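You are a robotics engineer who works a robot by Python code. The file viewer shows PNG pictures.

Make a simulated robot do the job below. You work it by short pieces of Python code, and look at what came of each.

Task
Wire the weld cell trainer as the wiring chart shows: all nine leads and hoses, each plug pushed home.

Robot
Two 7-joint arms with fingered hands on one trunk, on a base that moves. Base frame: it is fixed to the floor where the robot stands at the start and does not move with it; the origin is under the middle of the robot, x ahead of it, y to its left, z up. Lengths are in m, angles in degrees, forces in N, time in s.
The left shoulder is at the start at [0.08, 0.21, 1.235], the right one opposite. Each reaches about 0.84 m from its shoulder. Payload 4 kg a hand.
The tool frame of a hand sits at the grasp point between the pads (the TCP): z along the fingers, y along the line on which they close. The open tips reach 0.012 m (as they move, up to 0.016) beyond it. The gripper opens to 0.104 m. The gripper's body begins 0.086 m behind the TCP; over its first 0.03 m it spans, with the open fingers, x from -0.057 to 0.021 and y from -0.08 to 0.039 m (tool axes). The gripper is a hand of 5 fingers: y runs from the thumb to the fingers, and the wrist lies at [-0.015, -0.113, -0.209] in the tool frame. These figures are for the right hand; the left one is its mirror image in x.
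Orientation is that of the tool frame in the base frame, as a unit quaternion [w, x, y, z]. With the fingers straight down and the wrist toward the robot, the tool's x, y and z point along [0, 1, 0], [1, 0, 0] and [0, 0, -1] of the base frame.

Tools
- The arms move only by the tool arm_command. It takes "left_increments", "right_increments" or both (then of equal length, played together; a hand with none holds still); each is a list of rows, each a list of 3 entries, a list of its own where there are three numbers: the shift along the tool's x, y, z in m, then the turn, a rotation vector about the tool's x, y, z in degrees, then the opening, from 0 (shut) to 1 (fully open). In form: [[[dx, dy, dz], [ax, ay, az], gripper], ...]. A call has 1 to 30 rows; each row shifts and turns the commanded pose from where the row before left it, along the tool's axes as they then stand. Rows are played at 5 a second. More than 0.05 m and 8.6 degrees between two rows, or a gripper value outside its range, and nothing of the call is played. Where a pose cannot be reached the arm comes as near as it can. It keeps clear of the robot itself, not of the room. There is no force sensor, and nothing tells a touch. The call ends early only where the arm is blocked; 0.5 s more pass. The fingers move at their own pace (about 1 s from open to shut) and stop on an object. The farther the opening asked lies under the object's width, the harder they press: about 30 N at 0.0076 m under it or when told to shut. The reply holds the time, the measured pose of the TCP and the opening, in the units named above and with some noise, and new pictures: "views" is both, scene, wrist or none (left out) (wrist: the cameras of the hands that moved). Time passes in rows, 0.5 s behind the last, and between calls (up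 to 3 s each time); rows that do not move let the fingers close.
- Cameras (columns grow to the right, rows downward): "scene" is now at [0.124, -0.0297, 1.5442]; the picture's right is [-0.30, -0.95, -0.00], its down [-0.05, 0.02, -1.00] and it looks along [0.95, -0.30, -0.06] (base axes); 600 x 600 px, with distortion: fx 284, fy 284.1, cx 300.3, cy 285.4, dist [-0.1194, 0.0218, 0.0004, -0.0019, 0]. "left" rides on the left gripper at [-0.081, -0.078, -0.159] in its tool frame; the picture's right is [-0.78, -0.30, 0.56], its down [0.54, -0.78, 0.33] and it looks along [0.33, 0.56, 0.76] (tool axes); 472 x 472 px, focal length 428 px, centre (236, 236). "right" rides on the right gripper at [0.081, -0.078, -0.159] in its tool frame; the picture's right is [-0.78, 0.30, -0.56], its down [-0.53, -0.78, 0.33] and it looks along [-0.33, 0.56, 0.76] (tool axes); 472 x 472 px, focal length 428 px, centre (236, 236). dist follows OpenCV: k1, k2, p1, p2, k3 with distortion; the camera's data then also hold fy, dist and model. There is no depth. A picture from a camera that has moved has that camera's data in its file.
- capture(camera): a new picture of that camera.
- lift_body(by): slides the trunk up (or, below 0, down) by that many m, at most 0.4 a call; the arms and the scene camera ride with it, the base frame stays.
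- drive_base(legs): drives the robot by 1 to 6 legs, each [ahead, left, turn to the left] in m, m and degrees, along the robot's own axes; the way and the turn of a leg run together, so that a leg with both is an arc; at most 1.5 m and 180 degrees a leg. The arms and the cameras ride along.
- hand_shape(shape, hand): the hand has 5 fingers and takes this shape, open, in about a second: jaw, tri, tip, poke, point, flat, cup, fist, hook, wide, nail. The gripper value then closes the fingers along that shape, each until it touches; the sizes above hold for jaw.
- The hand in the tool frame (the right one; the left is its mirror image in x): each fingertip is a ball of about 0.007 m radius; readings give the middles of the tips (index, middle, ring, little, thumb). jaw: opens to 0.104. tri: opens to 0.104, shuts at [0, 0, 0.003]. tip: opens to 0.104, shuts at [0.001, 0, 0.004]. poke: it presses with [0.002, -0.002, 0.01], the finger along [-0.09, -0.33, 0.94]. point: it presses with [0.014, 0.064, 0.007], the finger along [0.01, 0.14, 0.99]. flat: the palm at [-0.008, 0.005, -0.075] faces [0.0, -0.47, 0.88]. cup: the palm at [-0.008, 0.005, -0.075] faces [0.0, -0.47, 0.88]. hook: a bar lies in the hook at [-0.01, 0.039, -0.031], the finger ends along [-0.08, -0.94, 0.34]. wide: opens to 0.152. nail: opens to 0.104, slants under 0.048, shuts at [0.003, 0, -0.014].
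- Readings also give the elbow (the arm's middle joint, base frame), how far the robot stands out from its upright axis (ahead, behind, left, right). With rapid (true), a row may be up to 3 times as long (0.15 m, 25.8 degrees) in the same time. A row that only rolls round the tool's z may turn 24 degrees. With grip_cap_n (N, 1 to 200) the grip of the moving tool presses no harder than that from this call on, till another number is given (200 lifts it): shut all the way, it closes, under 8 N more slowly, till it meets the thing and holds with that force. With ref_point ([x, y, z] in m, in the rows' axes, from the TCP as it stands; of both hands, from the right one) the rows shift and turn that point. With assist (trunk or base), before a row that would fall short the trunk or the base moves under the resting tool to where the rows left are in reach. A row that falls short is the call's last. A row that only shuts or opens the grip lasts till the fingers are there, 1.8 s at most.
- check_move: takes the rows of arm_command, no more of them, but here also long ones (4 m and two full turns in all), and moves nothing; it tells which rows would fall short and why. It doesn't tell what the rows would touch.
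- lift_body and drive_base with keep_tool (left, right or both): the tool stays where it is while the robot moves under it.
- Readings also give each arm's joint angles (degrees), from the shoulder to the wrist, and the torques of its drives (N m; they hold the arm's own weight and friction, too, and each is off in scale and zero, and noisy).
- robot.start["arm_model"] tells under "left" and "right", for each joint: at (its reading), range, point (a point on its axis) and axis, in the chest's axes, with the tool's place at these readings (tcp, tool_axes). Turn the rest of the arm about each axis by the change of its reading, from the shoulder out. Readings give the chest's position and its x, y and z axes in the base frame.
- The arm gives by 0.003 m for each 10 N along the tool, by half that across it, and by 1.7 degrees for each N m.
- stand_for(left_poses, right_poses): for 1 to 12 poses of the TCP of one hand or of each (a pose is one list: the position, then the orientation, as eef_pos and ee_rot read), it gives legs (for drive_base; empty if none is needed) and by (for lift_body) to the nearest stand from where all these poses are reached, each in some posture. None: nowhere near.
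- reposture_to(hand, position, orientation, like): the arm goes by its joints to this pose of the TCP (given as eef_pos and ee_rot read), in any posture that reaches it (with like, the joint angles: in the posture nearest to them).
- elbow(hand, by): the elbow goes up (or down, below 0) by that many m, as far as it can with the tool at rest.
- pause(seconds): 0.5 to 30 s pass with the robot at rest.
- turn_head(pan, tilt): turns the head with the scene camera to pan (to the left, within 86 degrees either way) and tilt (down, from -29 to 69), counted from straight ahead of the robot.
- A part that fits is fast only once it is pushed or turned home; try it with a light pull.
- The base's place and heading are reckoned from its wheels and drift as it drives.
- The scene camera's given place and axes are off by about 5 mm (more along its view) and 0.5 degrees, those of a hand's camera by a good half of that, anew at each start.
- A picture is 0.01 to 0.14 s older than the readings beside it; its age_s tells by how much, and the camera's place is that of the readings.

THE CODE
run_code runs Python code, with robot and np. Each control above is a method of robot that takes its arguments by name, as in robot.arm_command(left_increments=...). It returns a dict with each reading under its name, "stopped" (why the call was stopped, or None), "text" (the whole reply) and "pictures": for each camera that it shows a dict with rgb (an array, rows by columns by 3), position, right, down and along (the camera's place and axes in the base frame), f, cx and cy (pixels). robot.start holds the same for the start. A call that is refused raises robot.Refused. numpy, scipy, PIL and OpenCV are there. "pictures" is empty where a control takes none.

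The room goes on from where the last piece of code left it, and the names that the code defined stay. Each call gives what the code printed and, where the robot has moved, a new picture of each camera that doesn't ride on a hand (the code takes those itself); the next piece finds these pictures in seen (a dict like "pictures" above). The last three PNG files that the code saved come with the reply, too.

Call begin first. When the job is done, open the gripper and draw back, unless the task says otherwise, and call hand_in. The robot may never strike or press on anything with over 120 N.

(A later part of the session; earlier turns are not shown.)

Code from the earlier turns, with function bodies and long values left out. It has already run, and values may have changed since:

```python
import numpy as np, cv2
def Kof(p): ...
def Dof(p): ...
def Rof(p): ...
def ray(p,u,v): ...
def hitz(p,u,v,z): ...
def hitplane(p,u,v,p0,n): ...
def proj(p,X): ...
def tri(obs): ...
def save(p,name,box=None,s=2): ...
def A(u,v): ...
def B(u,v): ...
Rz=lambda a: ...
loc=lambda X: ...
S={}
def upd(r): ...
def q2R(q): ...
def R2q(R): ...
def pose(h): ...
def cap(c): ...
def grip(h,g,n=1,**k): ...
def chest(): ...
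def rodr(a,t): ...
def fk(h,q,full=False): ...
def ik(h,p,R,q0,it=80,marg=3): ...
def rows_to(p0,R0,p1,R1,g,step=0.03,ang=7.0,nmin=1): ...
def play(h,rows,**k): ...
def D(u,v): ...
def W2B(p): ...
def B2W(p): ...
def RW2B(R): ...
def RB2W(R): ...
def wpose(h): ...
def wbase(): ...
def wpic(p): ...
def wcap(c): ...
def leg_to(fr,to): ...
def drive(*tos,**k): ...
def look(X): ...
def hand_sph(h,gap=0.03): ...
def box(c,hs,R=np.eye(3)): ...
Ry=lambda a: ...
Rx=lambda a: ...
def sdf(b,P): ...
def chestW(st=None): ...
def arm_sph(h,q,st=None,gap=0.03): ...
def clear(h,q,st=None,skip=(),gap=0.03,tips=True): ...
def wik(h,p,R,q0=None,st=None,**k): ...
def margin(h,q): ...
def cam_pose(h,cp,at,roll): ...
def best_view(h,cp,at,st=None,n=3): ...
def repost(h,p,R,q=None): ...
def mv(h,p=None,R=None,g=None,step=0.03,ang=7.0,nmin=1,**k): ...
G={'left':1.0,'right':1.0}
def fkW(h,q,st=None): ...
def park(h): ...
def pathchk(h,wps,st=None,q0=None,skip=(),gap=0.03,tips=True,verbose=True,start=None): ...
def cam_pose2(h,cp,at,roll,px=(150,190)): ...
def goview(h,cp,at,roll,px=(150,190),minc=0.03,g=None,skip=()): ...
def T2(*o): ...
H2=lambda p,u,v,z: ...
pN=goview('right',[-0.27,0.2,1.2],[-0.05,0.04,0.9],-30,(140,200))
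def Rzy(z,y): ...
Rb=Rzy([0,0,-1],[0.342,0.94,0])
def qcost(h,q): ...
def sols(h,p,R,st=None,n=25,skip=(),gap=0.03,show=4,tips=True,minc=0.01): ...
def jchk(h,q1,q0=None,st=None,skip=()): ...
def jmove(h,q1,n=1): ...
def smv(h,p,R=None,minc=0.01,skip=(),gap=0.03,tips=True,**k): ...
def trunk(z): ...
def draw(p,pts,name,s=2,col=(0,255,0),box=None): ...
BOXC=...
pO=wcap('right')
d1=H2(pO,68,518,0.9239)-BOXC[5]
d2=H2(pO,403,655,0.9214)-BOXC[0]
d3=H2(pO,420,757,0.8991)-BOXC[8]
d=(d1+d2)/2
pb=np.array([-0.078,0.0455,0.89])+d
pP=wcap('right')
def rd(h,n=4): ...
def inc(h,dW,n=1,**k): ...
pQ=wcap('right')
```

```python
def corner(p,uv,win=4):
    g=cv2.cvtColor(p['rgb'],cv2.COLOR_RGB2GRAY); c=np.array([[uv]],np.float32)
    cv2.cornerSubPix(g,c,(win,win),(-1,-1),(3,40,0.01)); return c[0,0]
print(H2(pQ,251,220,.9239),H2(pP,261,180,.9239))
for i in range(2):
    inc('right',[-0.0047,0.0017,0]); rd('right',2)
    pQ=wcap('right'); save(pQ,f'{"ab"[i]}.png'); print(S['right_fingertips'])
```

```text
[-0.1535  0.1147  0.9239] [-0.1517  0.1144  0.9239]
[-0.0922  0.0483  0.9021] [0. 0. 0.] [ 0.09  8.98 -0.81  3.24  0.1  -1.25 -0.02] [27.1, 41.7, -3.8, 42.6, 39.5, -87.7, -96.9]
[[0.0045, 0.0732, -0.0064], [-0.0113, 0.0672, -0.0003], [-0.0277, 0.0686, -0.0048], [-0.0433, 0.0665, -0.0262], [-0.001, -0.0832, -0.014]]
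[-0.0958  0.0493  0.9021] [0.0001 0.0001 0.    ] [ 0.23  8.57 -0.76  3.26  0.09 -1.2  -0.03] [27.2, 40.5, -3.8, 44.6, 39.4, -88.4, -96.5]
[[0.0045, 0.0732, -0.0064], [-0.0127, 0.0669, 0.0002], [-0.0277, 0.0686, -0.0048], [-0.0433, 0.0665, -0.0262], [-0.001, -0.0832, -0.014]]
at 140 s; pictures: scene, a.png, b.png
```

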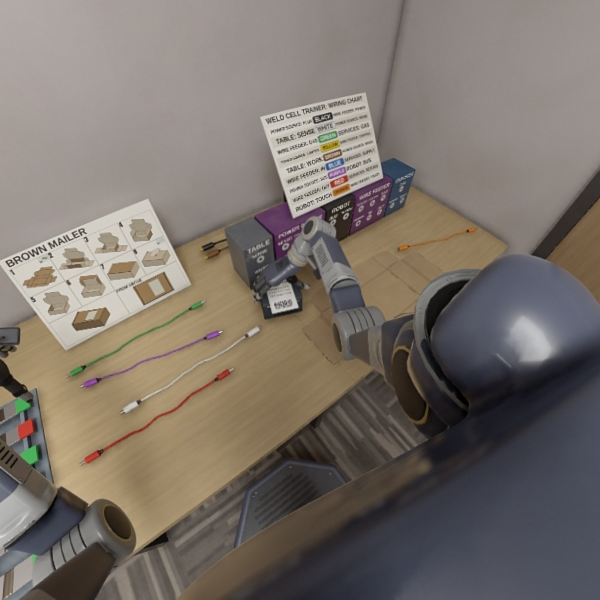

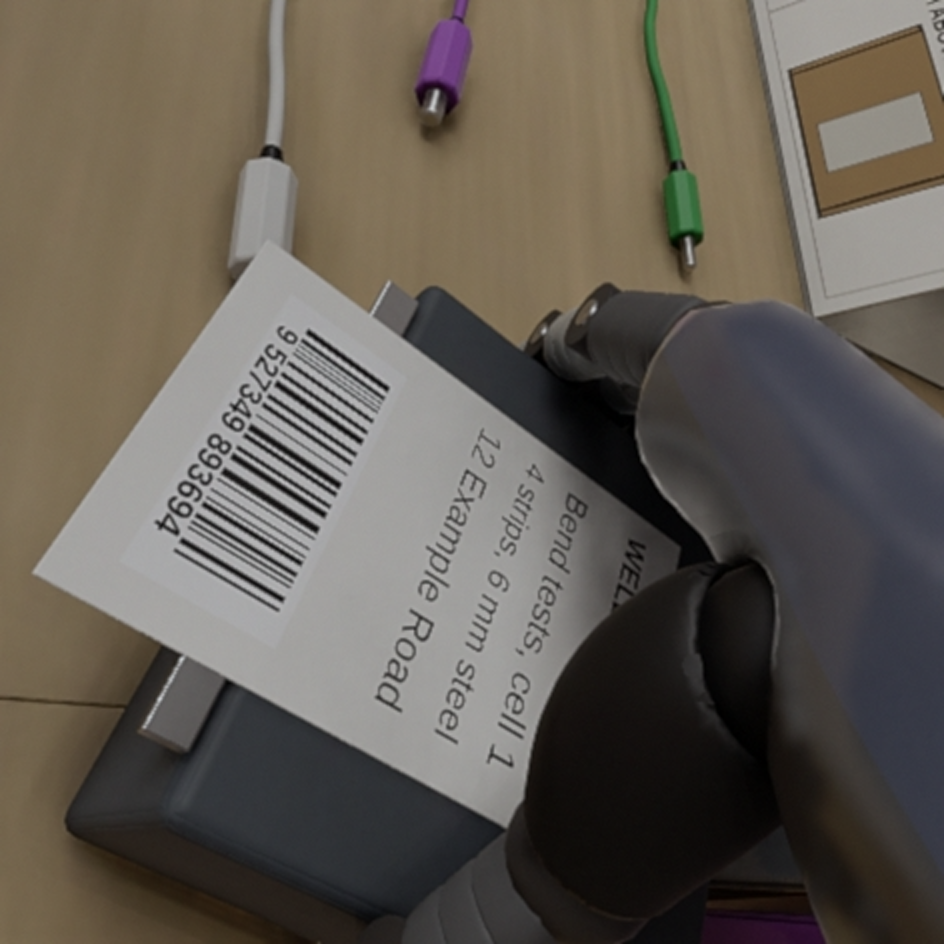

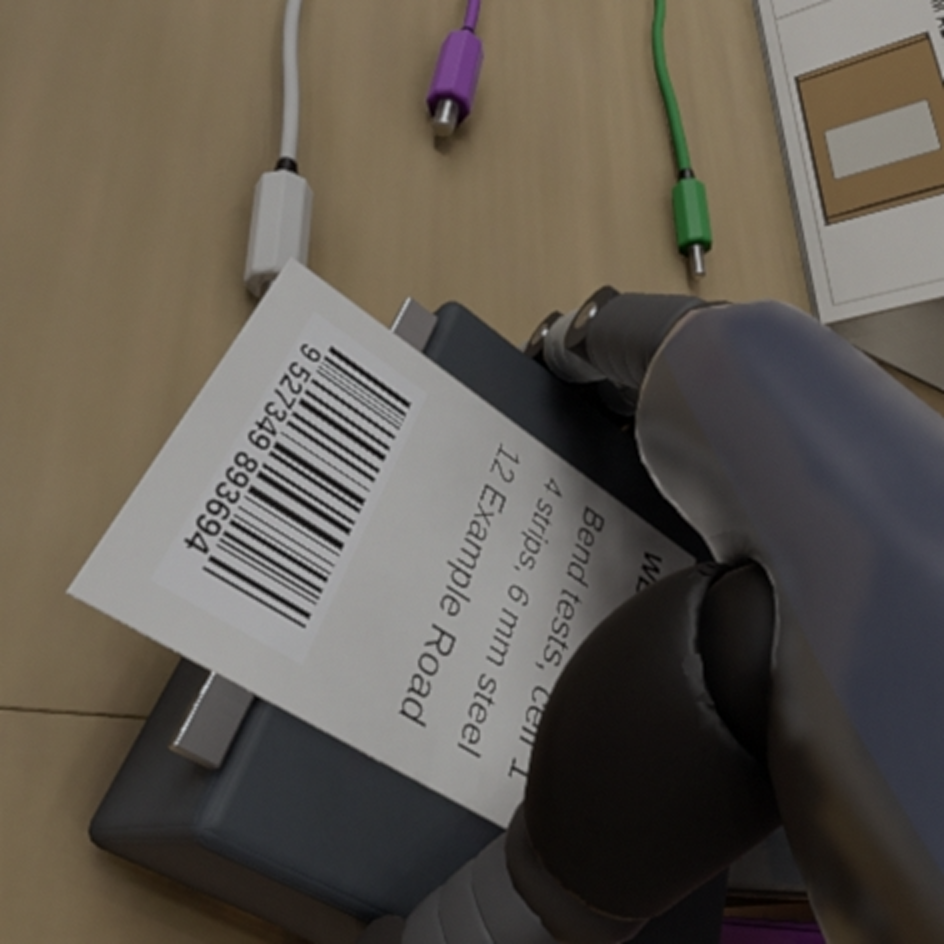

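```python
wv=np.array([0.342,0.94,0])
def labelpos(p):
    uv=proj(p,[-0.1535,0.1147,0.9239]); c=corner(p,uv,5); return hitz(p,c[0],c[1],0.9239)
print(labelpos(pQ))
for i in range(4):
    inc('right',-wv*0.003); rd('right',2)
    pQ=wcap('right'); print('  label',labelpos(pQ),S['right_fingertips'])
save(pQ,'a.png')
```

```text
[-0.1535  0.1147  0.9239]
[-0.0979  0.0489  0.9013] [0.0005 0.0003 0.0003] [ 2.23  9.29 -0.5   3.64 -0.82 -1.16 -0.08] [27.4, 40.3, -3.9, 44.8, 39.4, -88.6, -96.5]
  label [-0.1535  0.1147  0.9239] [[0.0049, 0.0743, -0.0061], [-0.0121, 0.0678, -0.001], [-0.0277, 0.0686, -0.0048], [-0.0433, 0.0661, -0.0263], [0.0002, -0.0843, -0.0155]]
[-0.0977  0.0484  0.9006] [0.     0.0001 0.    ] [ 3.94  9.41  0.06  3.98 -1.5  -0.94 -0.16] [27.6, 40.4, -3.9, 44.7, 39.4, -88.6, -96.7]
  label [-0.1535  0.1147  0.9239] [[0.005, 0.0728, -0.0056], [-0.0121, 0.0678, -0.001], [-0.0281, 0.0689, -0.0048], [-0.0438, 0.067, -0.0268], [-0.0007, -0.0825, -0.0146]]
[-0.0981  0.0493  0.9018] [0.0001 0.0011 0.0006] [ 6.26  9.77  0.23  3.51 -2.67 -1.02 -0.2 ] [27.7, 40.4, -3.9, 44.8, 39.5, -88.8, -97.0]
  label [-0.1535  0.1147  0.9239] [[0.0047, 0.0714, -0.0061], [-0.0119, 0.0666, -0.0001], [-0.0276, 0.0683, -0.0046], [-0.0453, 0.0648, -0.025], [-0.0003, -0.0797, -0.0115]]
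[-0.1003  0.0469  0.9024] [0.0002 0.     0.0002] [ 7.18 10.25  0.5   3.74 -3.16 -0.35 -0.16] [28.0, 40.5, -4.0, 44.6, 39.5, -89.1, -97.4]
  label [-0.1535  0.1147  0.9239] [[0.0047, 0.069, -0.0051], [-0.011, 0.0667, -0.0009], [-0.0279, 0.0664, -0.005], [-0.0423, 0.0648, -0.0255], [-0.0005, -0.0641, -0.0026]]
at 146 s; pictures: scene, a.png
```

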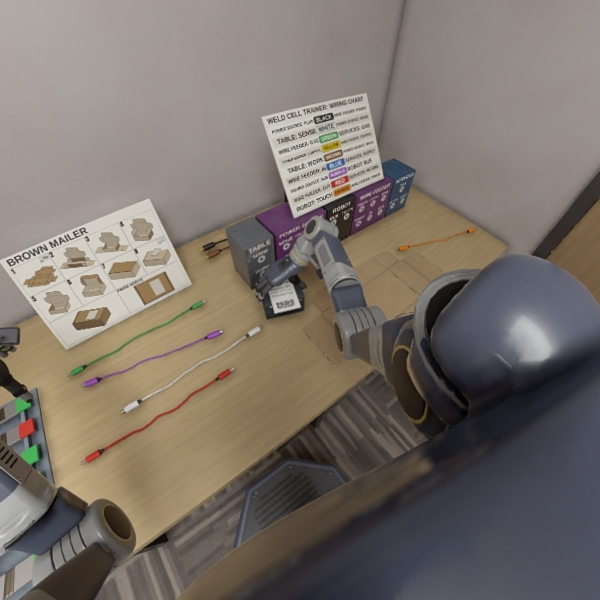

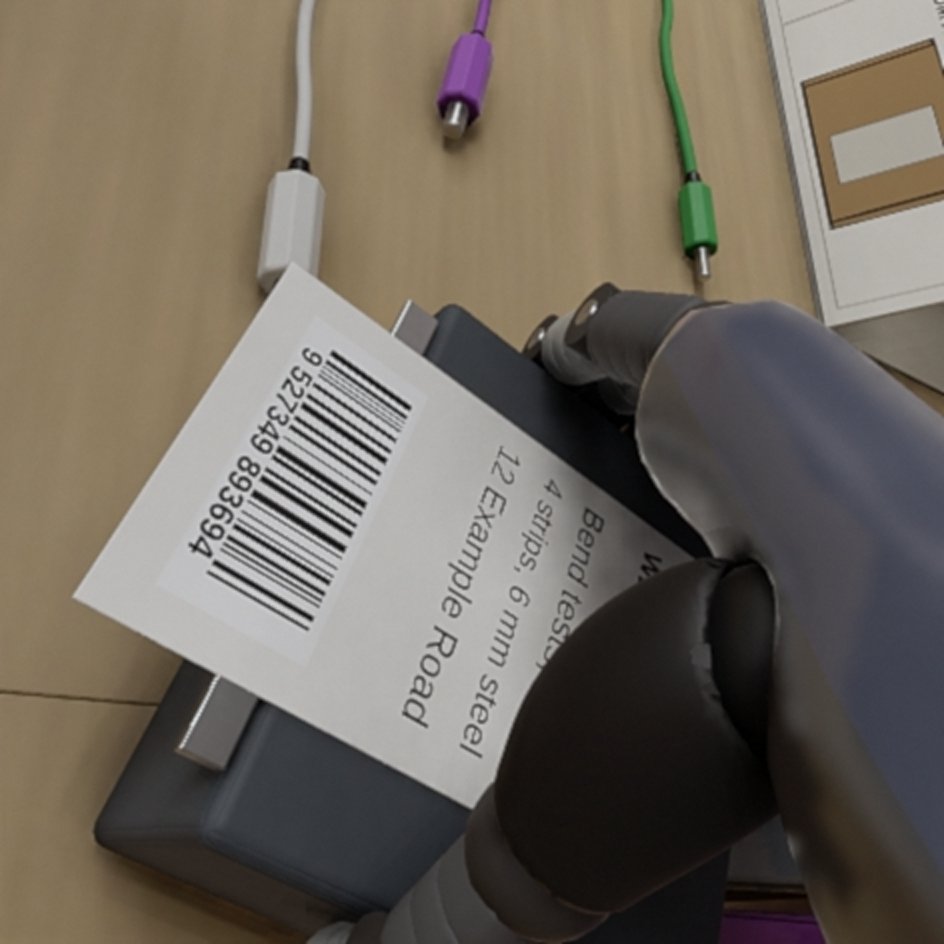

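```python
print('label nl',H2(pQ,293,262,.9239),H2(pP,261,180,.9239))
print('label nr',H2(pQ,75,597,.9239),H2(pP,8,511,.9239))
print('box bottom nr',H2(pQ,95,833,.85),H2(pP,49,787,.85))
print('purple',H2(pQ,453,128,.858),H2(pP,433,77,.858))
print('green',H2(pQ,704,276,.858),H2(pP,695,237,.858))
rd('right',3); print(S['right_fingertips'],S['right_grip_width'])
pQ=wcap('right'); save(pQ,'a.png')
```

```text
label nl [-0.1552  0.1103  0.9239] [-0.1517  0.1144  0.9239]
label nr [-0.1824  0.0351  0.9239] [-0.1805  0.0392  0.9239]
box bottom nr [-0.158   0.0032  0.85  ] [-0.1564  0.006   0.85  ]
purple [-0.0786  0.2485  0.858 ] [-0.0775  0.2494  0.858 ]
green [0.0555 0.2394 0.858 ] [0.0565 0.24   0.858 ]
[-0.0999  0.0469  0.9028] [0. 0. 0.] [ 7.45  9.67  0.55  3.14 -3.16 -0.43 -0.06] [28.0, 40.5, -4.0, 44.6, 39.5, -89.2, -97.6]
[[0.0047, 0.069, -0.0051], [-0.011, 0.0667, -0.0009], [-0.0279, 0.0664, -0.005], [-0.0426, 0.0639, -0.0244], [-0.0005, -0.0641, -0.0026]] 0.1245
at 148 s; pictures: scene, a.png
```

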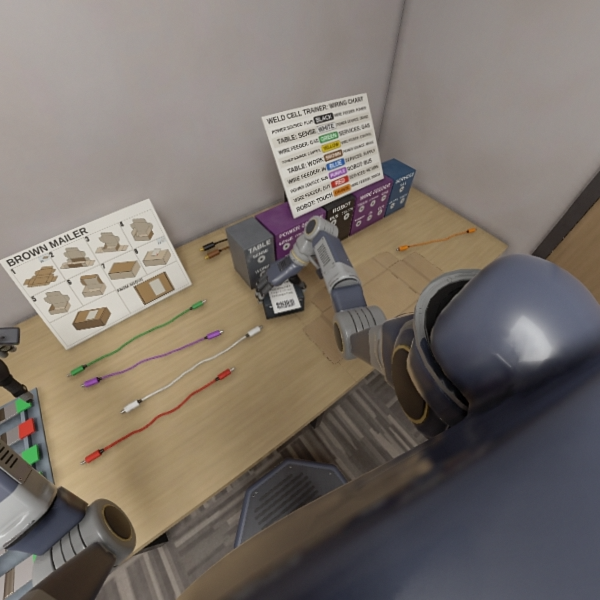

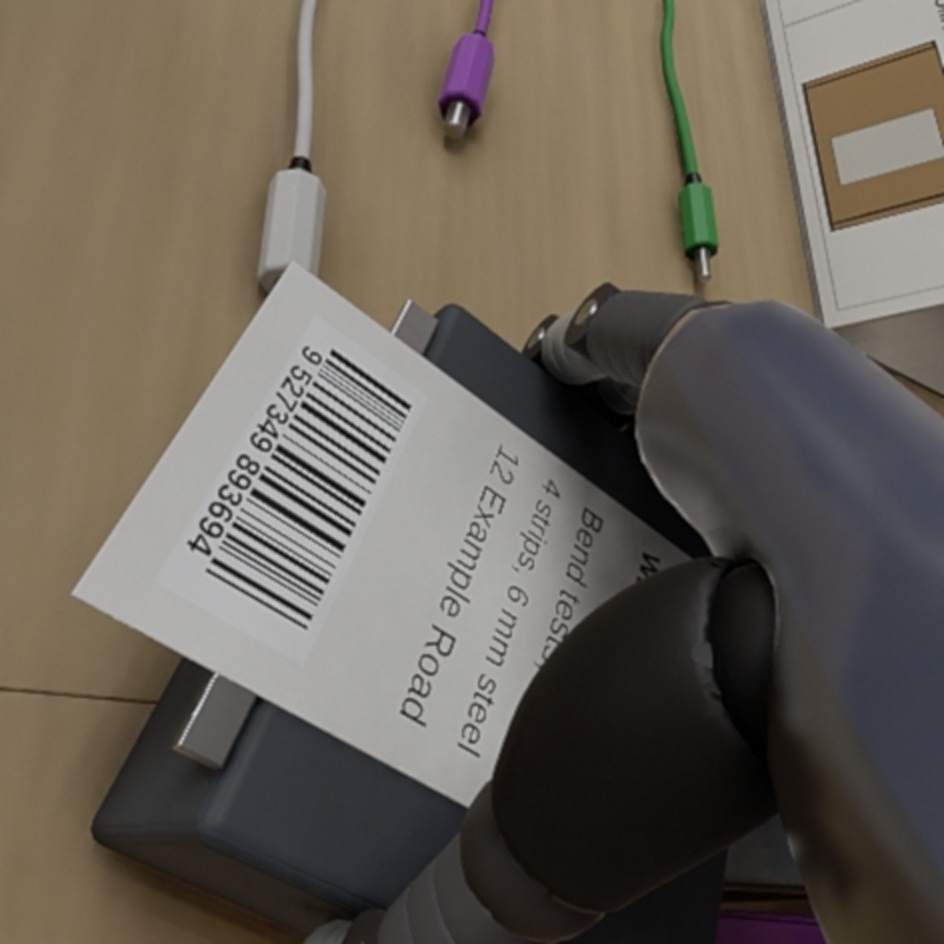

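```python
for i in range(2):
    inc('right',-wv*0.003); rd('right',2)
pQ2=wcap('right'); save(pQ2,'a.png'); print(S['right_fingertips'],S['right_grip_width'])
```

```text
[-0.101   0.044   0.9039] [0. 0. 0.] [ 7.62 10.33  0.66  3.44 -3.1  -0.18 -0.02] [28.3, 40.6, -4.0, 44.5, 39.5, -89.4, -98.0]
[-0.1022  0.0433  0.9031] [0. 0. 0.] [ 8.47 10.15  0.8   3.36 -3.77  0.   -0.06] [28.6, 40.7, -4.0, 44.3, 39.5, -89.5, -98.3]
[[0.0059, 0.0688, -0.0048], [-0.011, 0.0667, -0.0009], [-0.0279, 0.0664, -0.005], [-0.0426, 0.0639, -0.0244], [-0.0008, -0.0658, -0.0036]] 0.1247
at 151 s; pictures: scene, a.png
```

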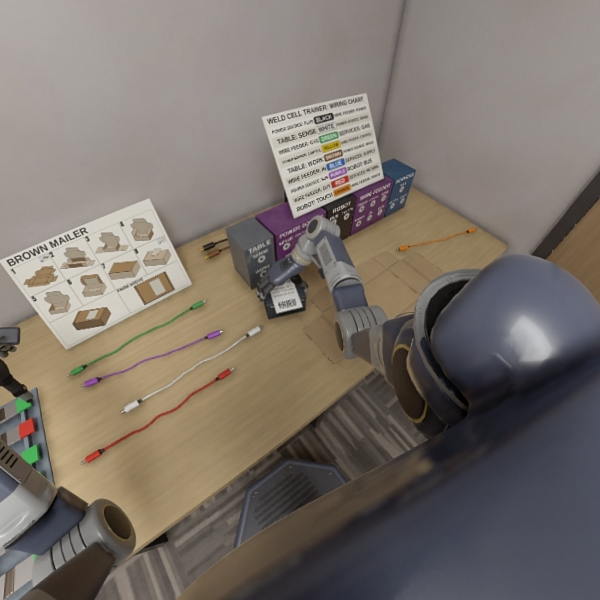

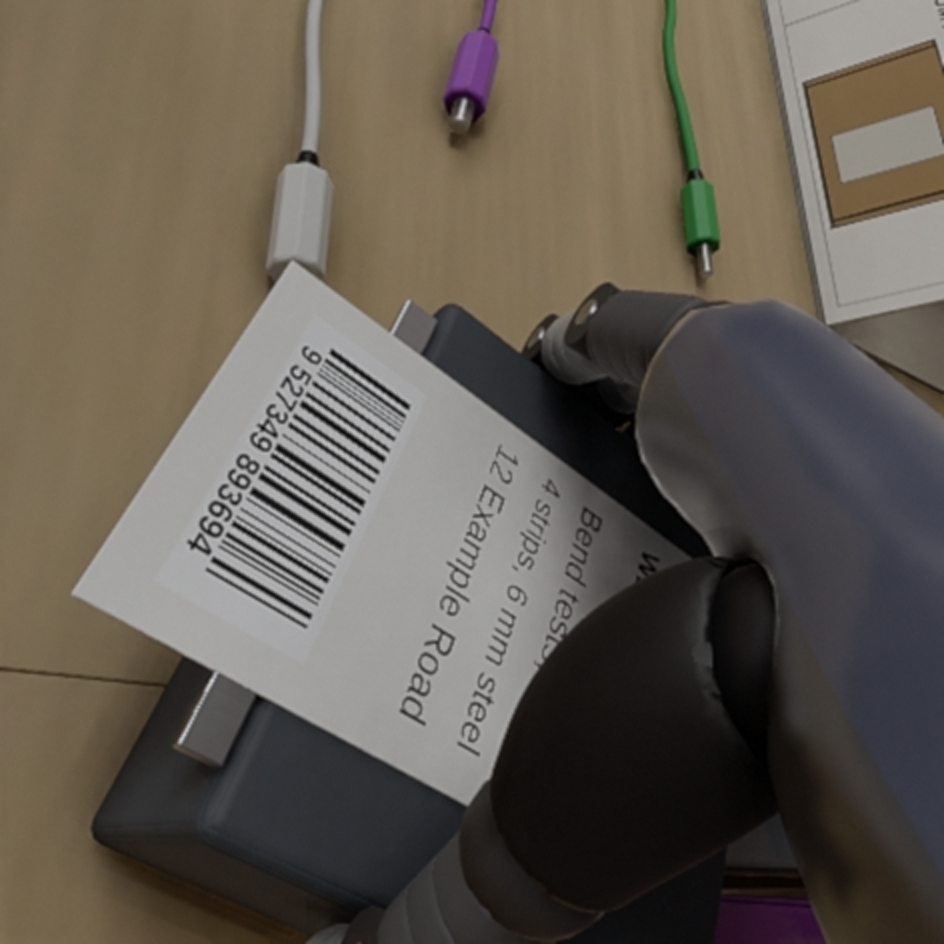

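```python
print('card',H2(pN,302,767,.852),H2(pN,430,600,.852),H2(pN,462,700,.852),'white tip',H2(pQ,290,292,.858))
inc('right',wv*0.011,2); rd('right',1)
G['right']=0.3; grip('right',0.3,n=3,grip_cap_n=50); rd('right',1); print(S['right_fingertips'],S['right_grip_width'])
pQ3=wcap('right'); save(pQ3,'a.png')
for i in range(3):
    inc('right',[0,0,0.005]); rd('right',1)
pQ4=wcap('right'); save(pQ4,'b.png'); print(S['right_fingertips'],S['right_grip_width'])
```

```text
card [-0.2032  0.0506  0.852 ] [-0.1373 -0.0357  0.852 ] [-0.1898 -0.0356  0.852 ] white tip [-0.1328  0.1512  0.858 ]
[-0.101   0.0457  0.9042] [0. 0. 0.] [ 1.19  8.26 -1.01  1.9  -1.12  0.08  0.13] [28.0, 40.7, -3.6, 44.3, 40.0, -89.4, -98.1]
[-0.1009  0.0458  0.9045] [0. 0. 0.] [ 1.04  7.5  -0.74  2.09 -1.16  0.22  0.13] [28.0, 40.9, -3.6, 44.1, 40.0, -89.4, -98.1]
[[0.0061, 0.0682, -0.0025], [-0.0107, 0.0631, 0.0023], [-0.0281, 0.0641, -0.003], [-0.0426, 0.0608, -0.0225], [0.0003, -0.0678, -0.0032]] 0.1173
[-0.1009  0.0455  0.9053] [0. 0. 0.] [ 1.31 10.12 -0.2   4.02 -0.3  -0.5   0.3 ] [28.1, 40.6, -3.7, 44.8, 39.8, -89.8, -97.8]
[-0.1011  0.0453  0.9072] [0. 0. 0.] [ 1.36 12.49  0.12  5.73  0.33 -0.92  0.29] [28.1, 40.4, -3.6, 45.3, 39.9, -90.2, -97.5]
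[-0.1025  0.0442  0.9069] [0. 0. 0.] [ 0.47 16.96  0.26  8.09  1.39 -0.96  0.26] [28.2, 40.0, -3.5, 46.3, 39.7, -90.6, -96.8]
[[0.0058, 0.0684, -0.002], [-0.0102, 0.0637, 0.0014], [-0.028, 0.064, -0.0028], [-0.0431, 0.06, -0.0211], [0.0006, -0.067, -0.0019]] 0.1162
at 157 s; pictures: scene, a.png, b.png
```

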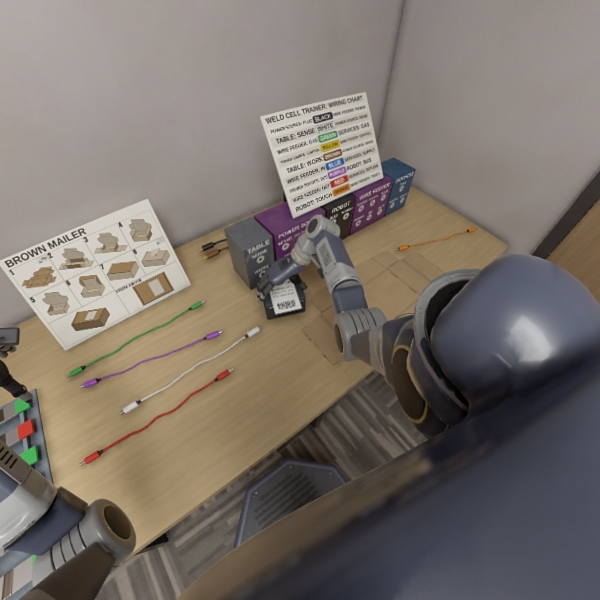

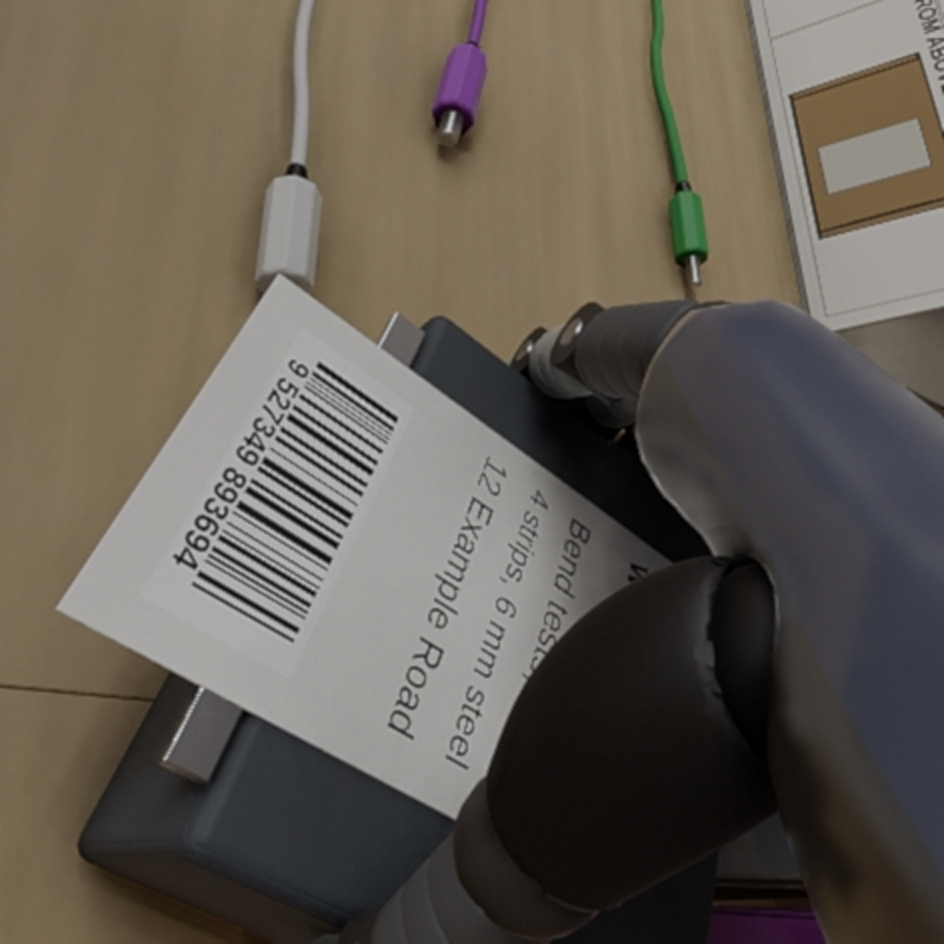

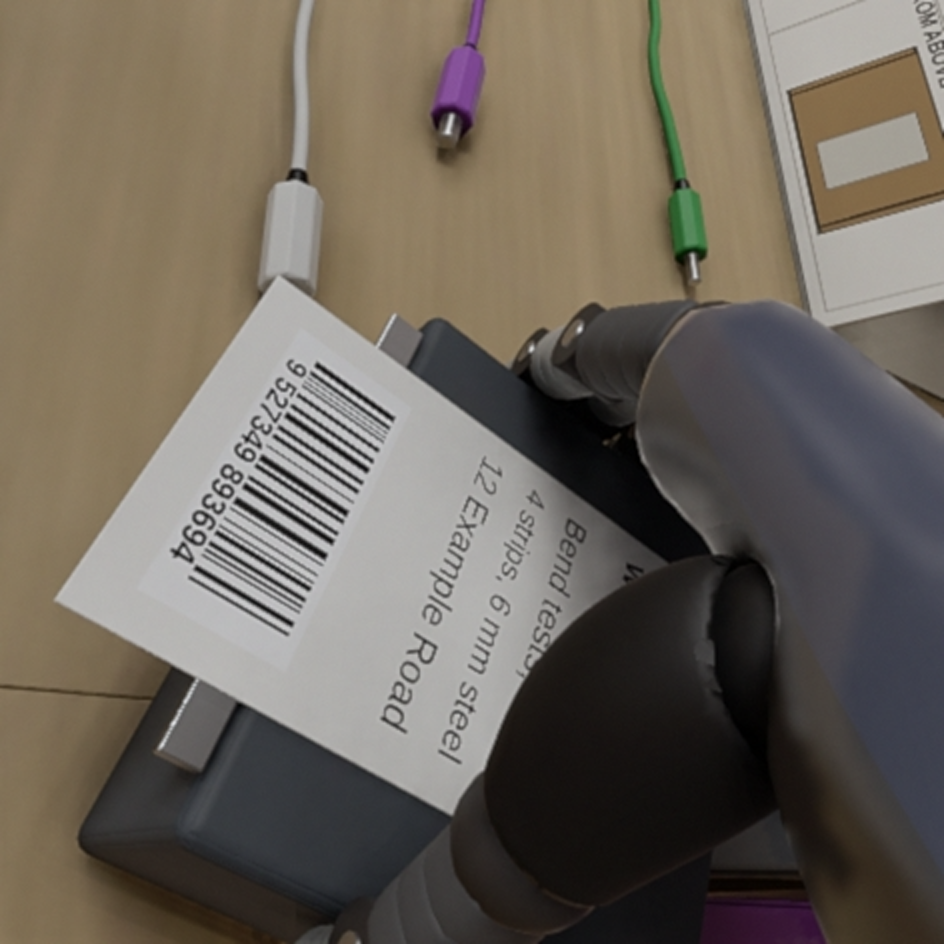

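```python
for i in range(3):
    inc('right',[0,0,0.005]); rd('right',1)
pQ5=wcap('right'); save(pQ5,'b.png'); print(S['right_fingertips'],S['right_grip_width'])
```

```text
[-0.1024  0.0429  0.9118] [0. 0. 0.] [ 1.17 21.85  1.56 10.02  2.4  -0.24  0.08] [28.2, 40.2, -3.6, 46.9, 39.6, -91.4, -96.2]
[-0.1016  0.0433  0.9167] [0. 0. 0.] [ 0.   21.8   1.43 10.95  3.11 -0.6   0.02] [28.2, 40.1, -3.6, 48.1, 39.3, -92.0, -95.2]
[-0.1023  0.044   0.9264] [0. 0. 0.] [ 0.5  22.58  1.9  11.05  3.41 -0.64  0.04] [28.2, 40.3, -3.6, 50.0, 39.3, -93.6, -93.9]
[[0.0033, 0.0673, -0.0022], [-0.0095, 0.0643, 0.0027], [-0.0272, 0.0632, -0.0027], [-0.0437, 0.0559, -0.0193], [0.0047, -0.0664, -0.0011]] 0.1118
at 161 s; pictures: scene, b.png
```

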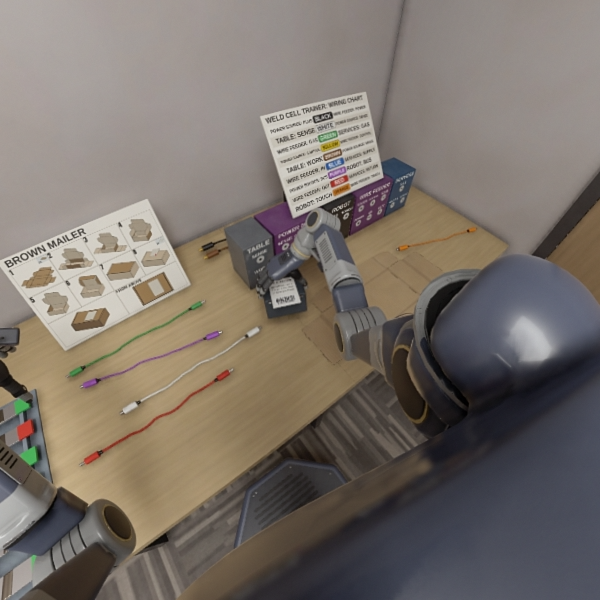

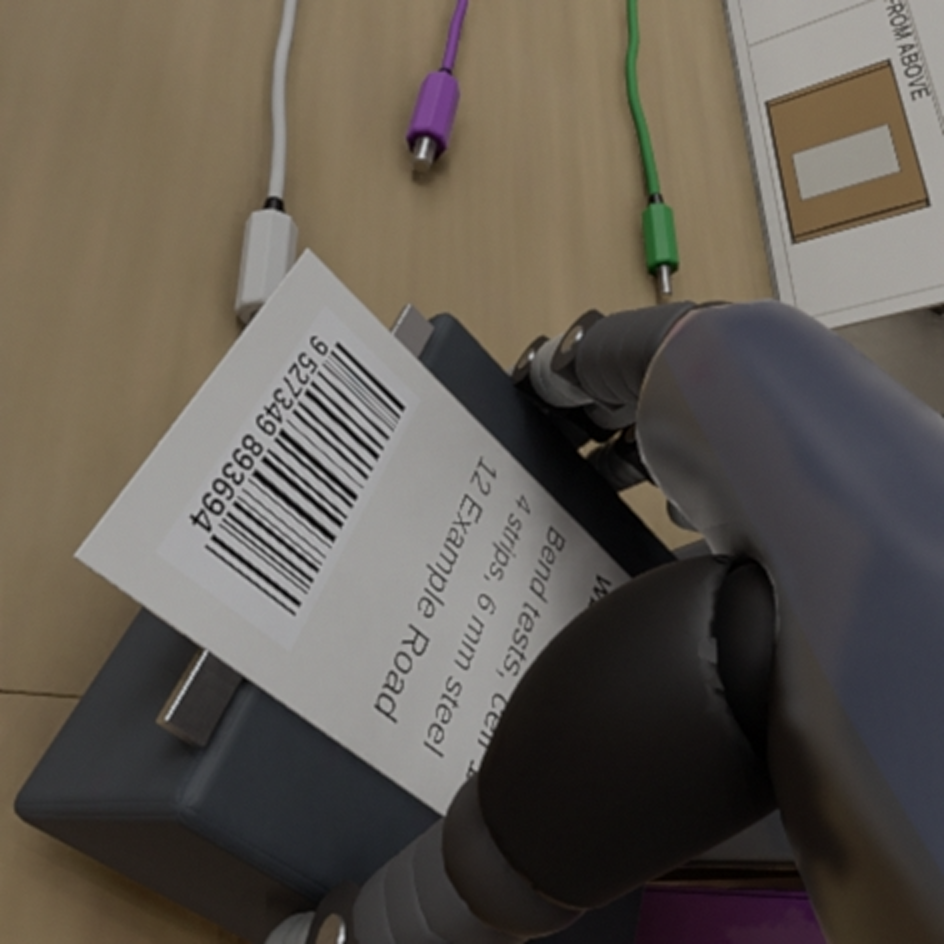

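```python
for i in range(3):
    inc('right',[0,0,-0.005]); rd('right',1)
print(S['right_fingertips'],S['right_grip_width'])
save(wcap('right'),'a.png')
dv=np.array([-0.55,0.835,0])
inc('right',dv*0.04,8); rd('right',1); print(S['right_fingertips'],S['right_grip_width'])
save(wcap('right'),'b.png')
```

```text
[-0.1021  0.0429  0.9245] [0. 0. 0.] [-0.16 21.51  1.6  10.56  3.08 -0.17  0.03] [28.2, 40.2, -3.6, 49.3, 39.4, -93.0, -94.6]
[-0.1038  0.0426  0.9208] [0. 0. 0.] [-1.   20.21  0.9   9.42  2.7   0.91  0.  ] [28.3, 40.2, -3.4, 48.5, 39.7, -92.5, -95.4]
[-0.1026  0.0433  0.9164] [0. 0. 0.] [-0.87 20.02  0.71  8.97  2.3   0.81  0.01] [28.3, 40.2, -3.4, 47.7, 39.9, -91.8, -96.2]
[[0.0059, 0.0667, -0.002], [-0.0095, 0.0643, 0.0027], [-0.0272, 0.0632, -0.0027], [-0.0437, 0.0559, -0.0193], [0.0071, -0.066, -0.0007]] 0.1119
[-0.1235  0.0747  0.9156] [0. 0. 0.] [-1.32 17.25  0.16  8.99  3.02 -0.88  0.08] [26.2, 32.7, -3.7, 59.2, 39.4, -92.7, -91.0]
[[0.0047, 0.0663, -0.0008], [-0.0111, 0.063, 0.0027], [-0.0274, 0.0627, -0.002], [-0.0437, 0.0559, -0.0193], [0.005, -0.0677, -0.001]] 0.1124
at 166 s; pictures: scene, a.png, b.png
```

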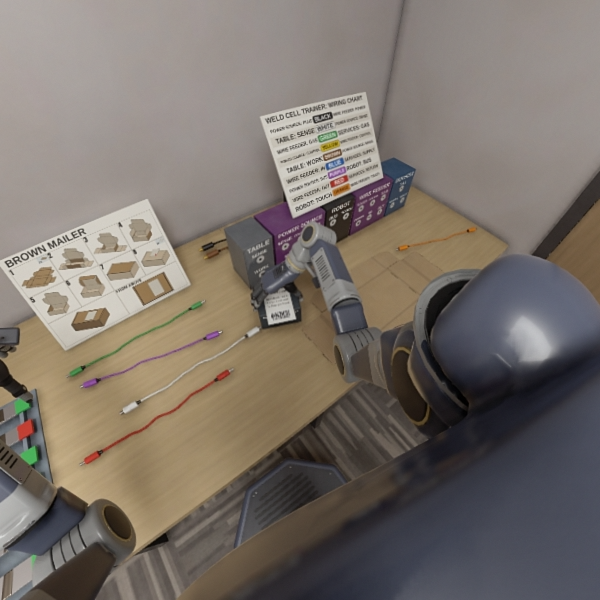

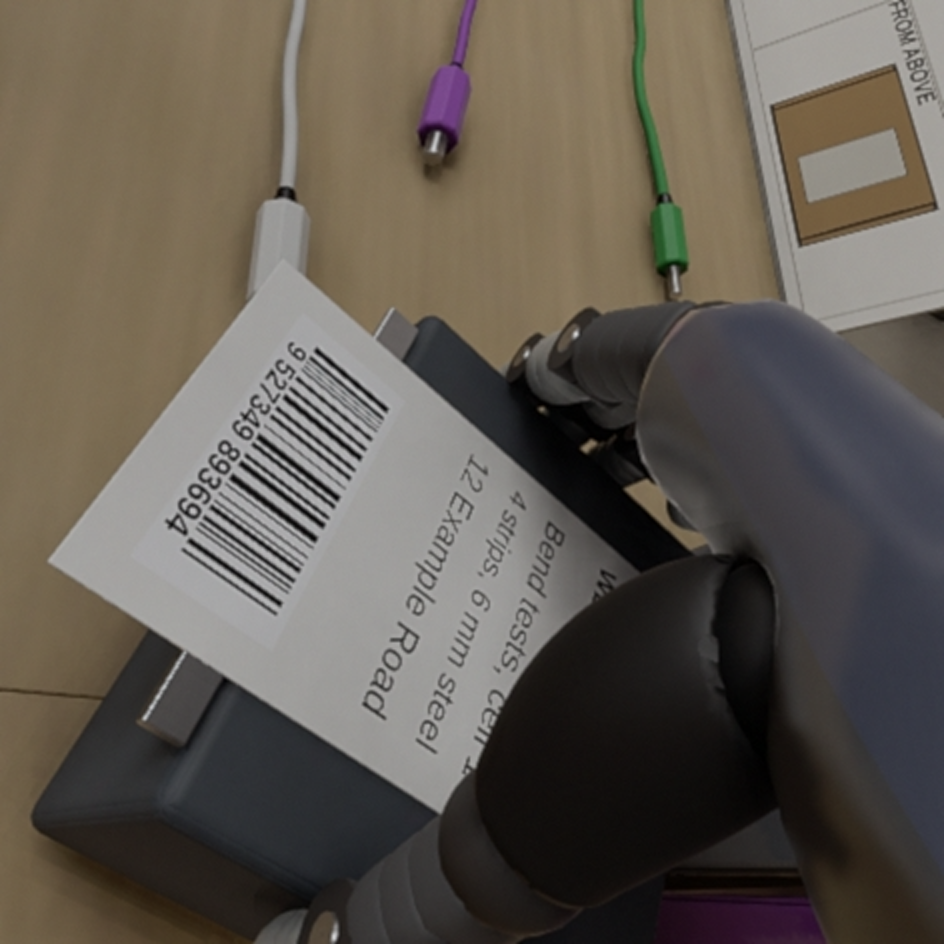

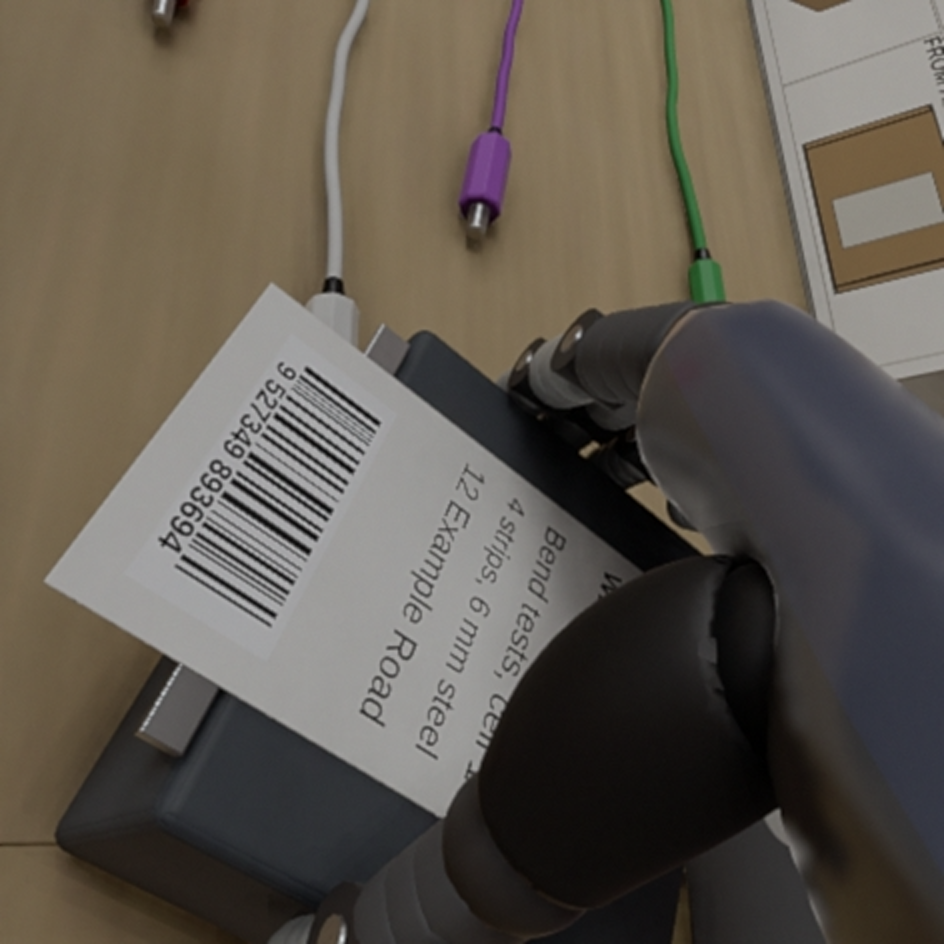

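```python
inc('right',[0,0,-0.009],3); rd('right',1)
save(wcap('right'),'a.png')
inc('right',dv*0.045,9); rd('right',1); print(S['right_fingertips'],S['right_grip_width'])
save(wcap('right'),'b.png')
```

```text
[-0.1225  0.0742  0.9137] [0. 0. 0.] [-2.9  12.84 -1.12  5.82  2.21 -0.2   0.12] [26.5, 32.9, -3.4, 58.0, 40.1, -92.2, -92.4]
[-0.1452  0.1107  0.9136] [0. 0. 0.] [-4.08  7.97 -2.61  4.66  2.52 -1.42  0.  ] [23.8, 25.4, -4.1, 69.2, 39.5, -92.1, -86.8]
[[0.0032, 0.0645, -0.0014], [-0.0111, 0.063, 0.0027], [-0.0273, 0.0622, -0.0022], [-0.0437, 0.0559, -0.0193], [0.0037, -0.0685, -0.0015]] 0.1114
at 171 s; pictures: scene, a.png, b.png
```

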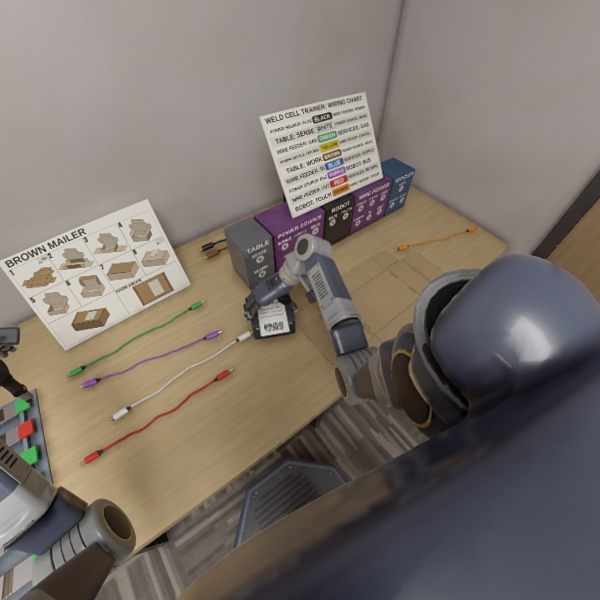

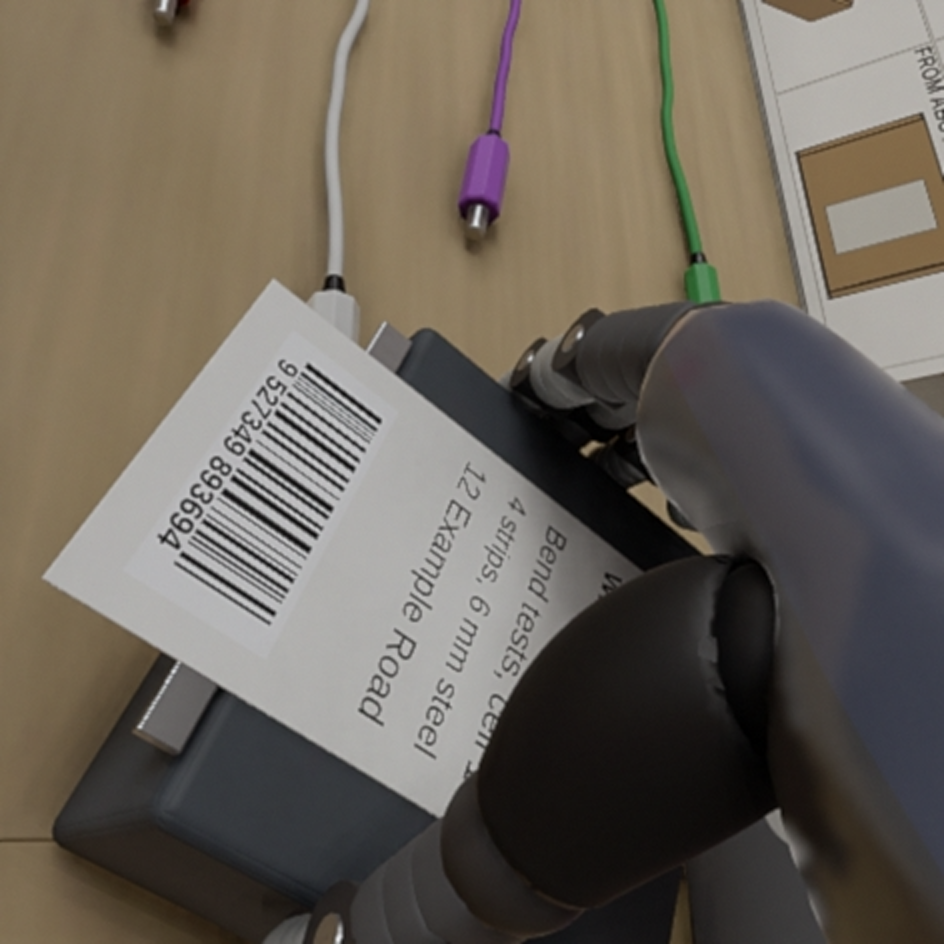

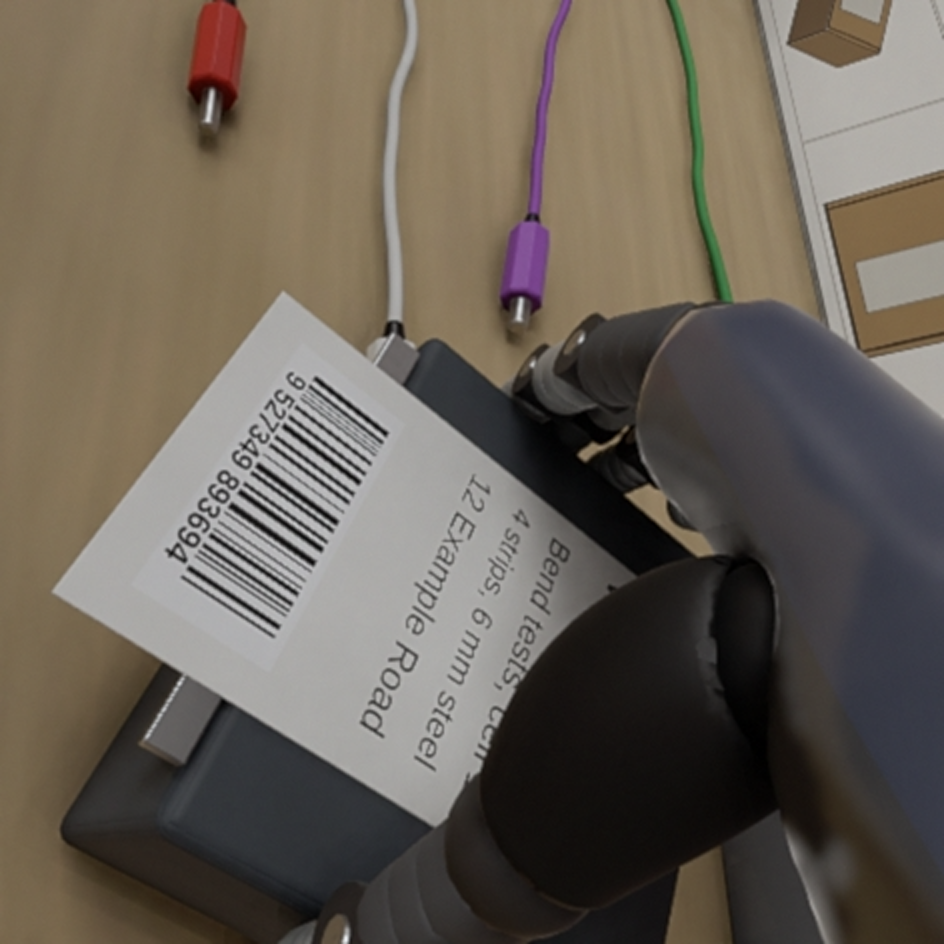

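```python
dv=np.array([-0.65,0.76,0])
inc('right',dv*0.05,10); rd('right',1); print(S['right_fingertips'],S['right_grip_width'])
inc('right',-dv*0.009,3); rd('right',1)
G['right']=1.0; grip('right',1.0); rd('right',1)
inc('right',[0,0,0.03],4); inc('right',[0,0,0.15],6)
pR=wcap('right'); save(pR,'b.png')
```

```text
[-0.1763  0.1469  0.9151] [0. 0. 0.] [-3.18  5.2  -2.85  4.78  2.4  -2.02  0.17] [21.2, 17.4, -5.3, 79.9, 38.9, -92.0, -82.3]
[[0.0032, 0.0645, -0.0014], [-0.0127, 0.0635, 0.0035], [-0.0292, 0.0616, -0.0022], [-0.0437, 0.0559, -0.0193], [0.005, -0.0677, -0.0011]] 0.111
[-0.1749  0.1476  0.9157] [0. 0. 0.] [ 0.05  7.14 -0.4   4.63  0.29 -0.06 -0.14] [21.5, 18.5, -5.3, 78.3, 39.1, -92.4, -83.0]
[-0.177   0.1463  0.9044] [0. 0. 0.] [ 0.28  8.16 -0.33  5.33  0.93  0.07 -0.11] [21.4, 18.4, -5.4, 76.6, 38.6, -91.4, -83.6]
at 180 s; pictures: scene, b.png
```

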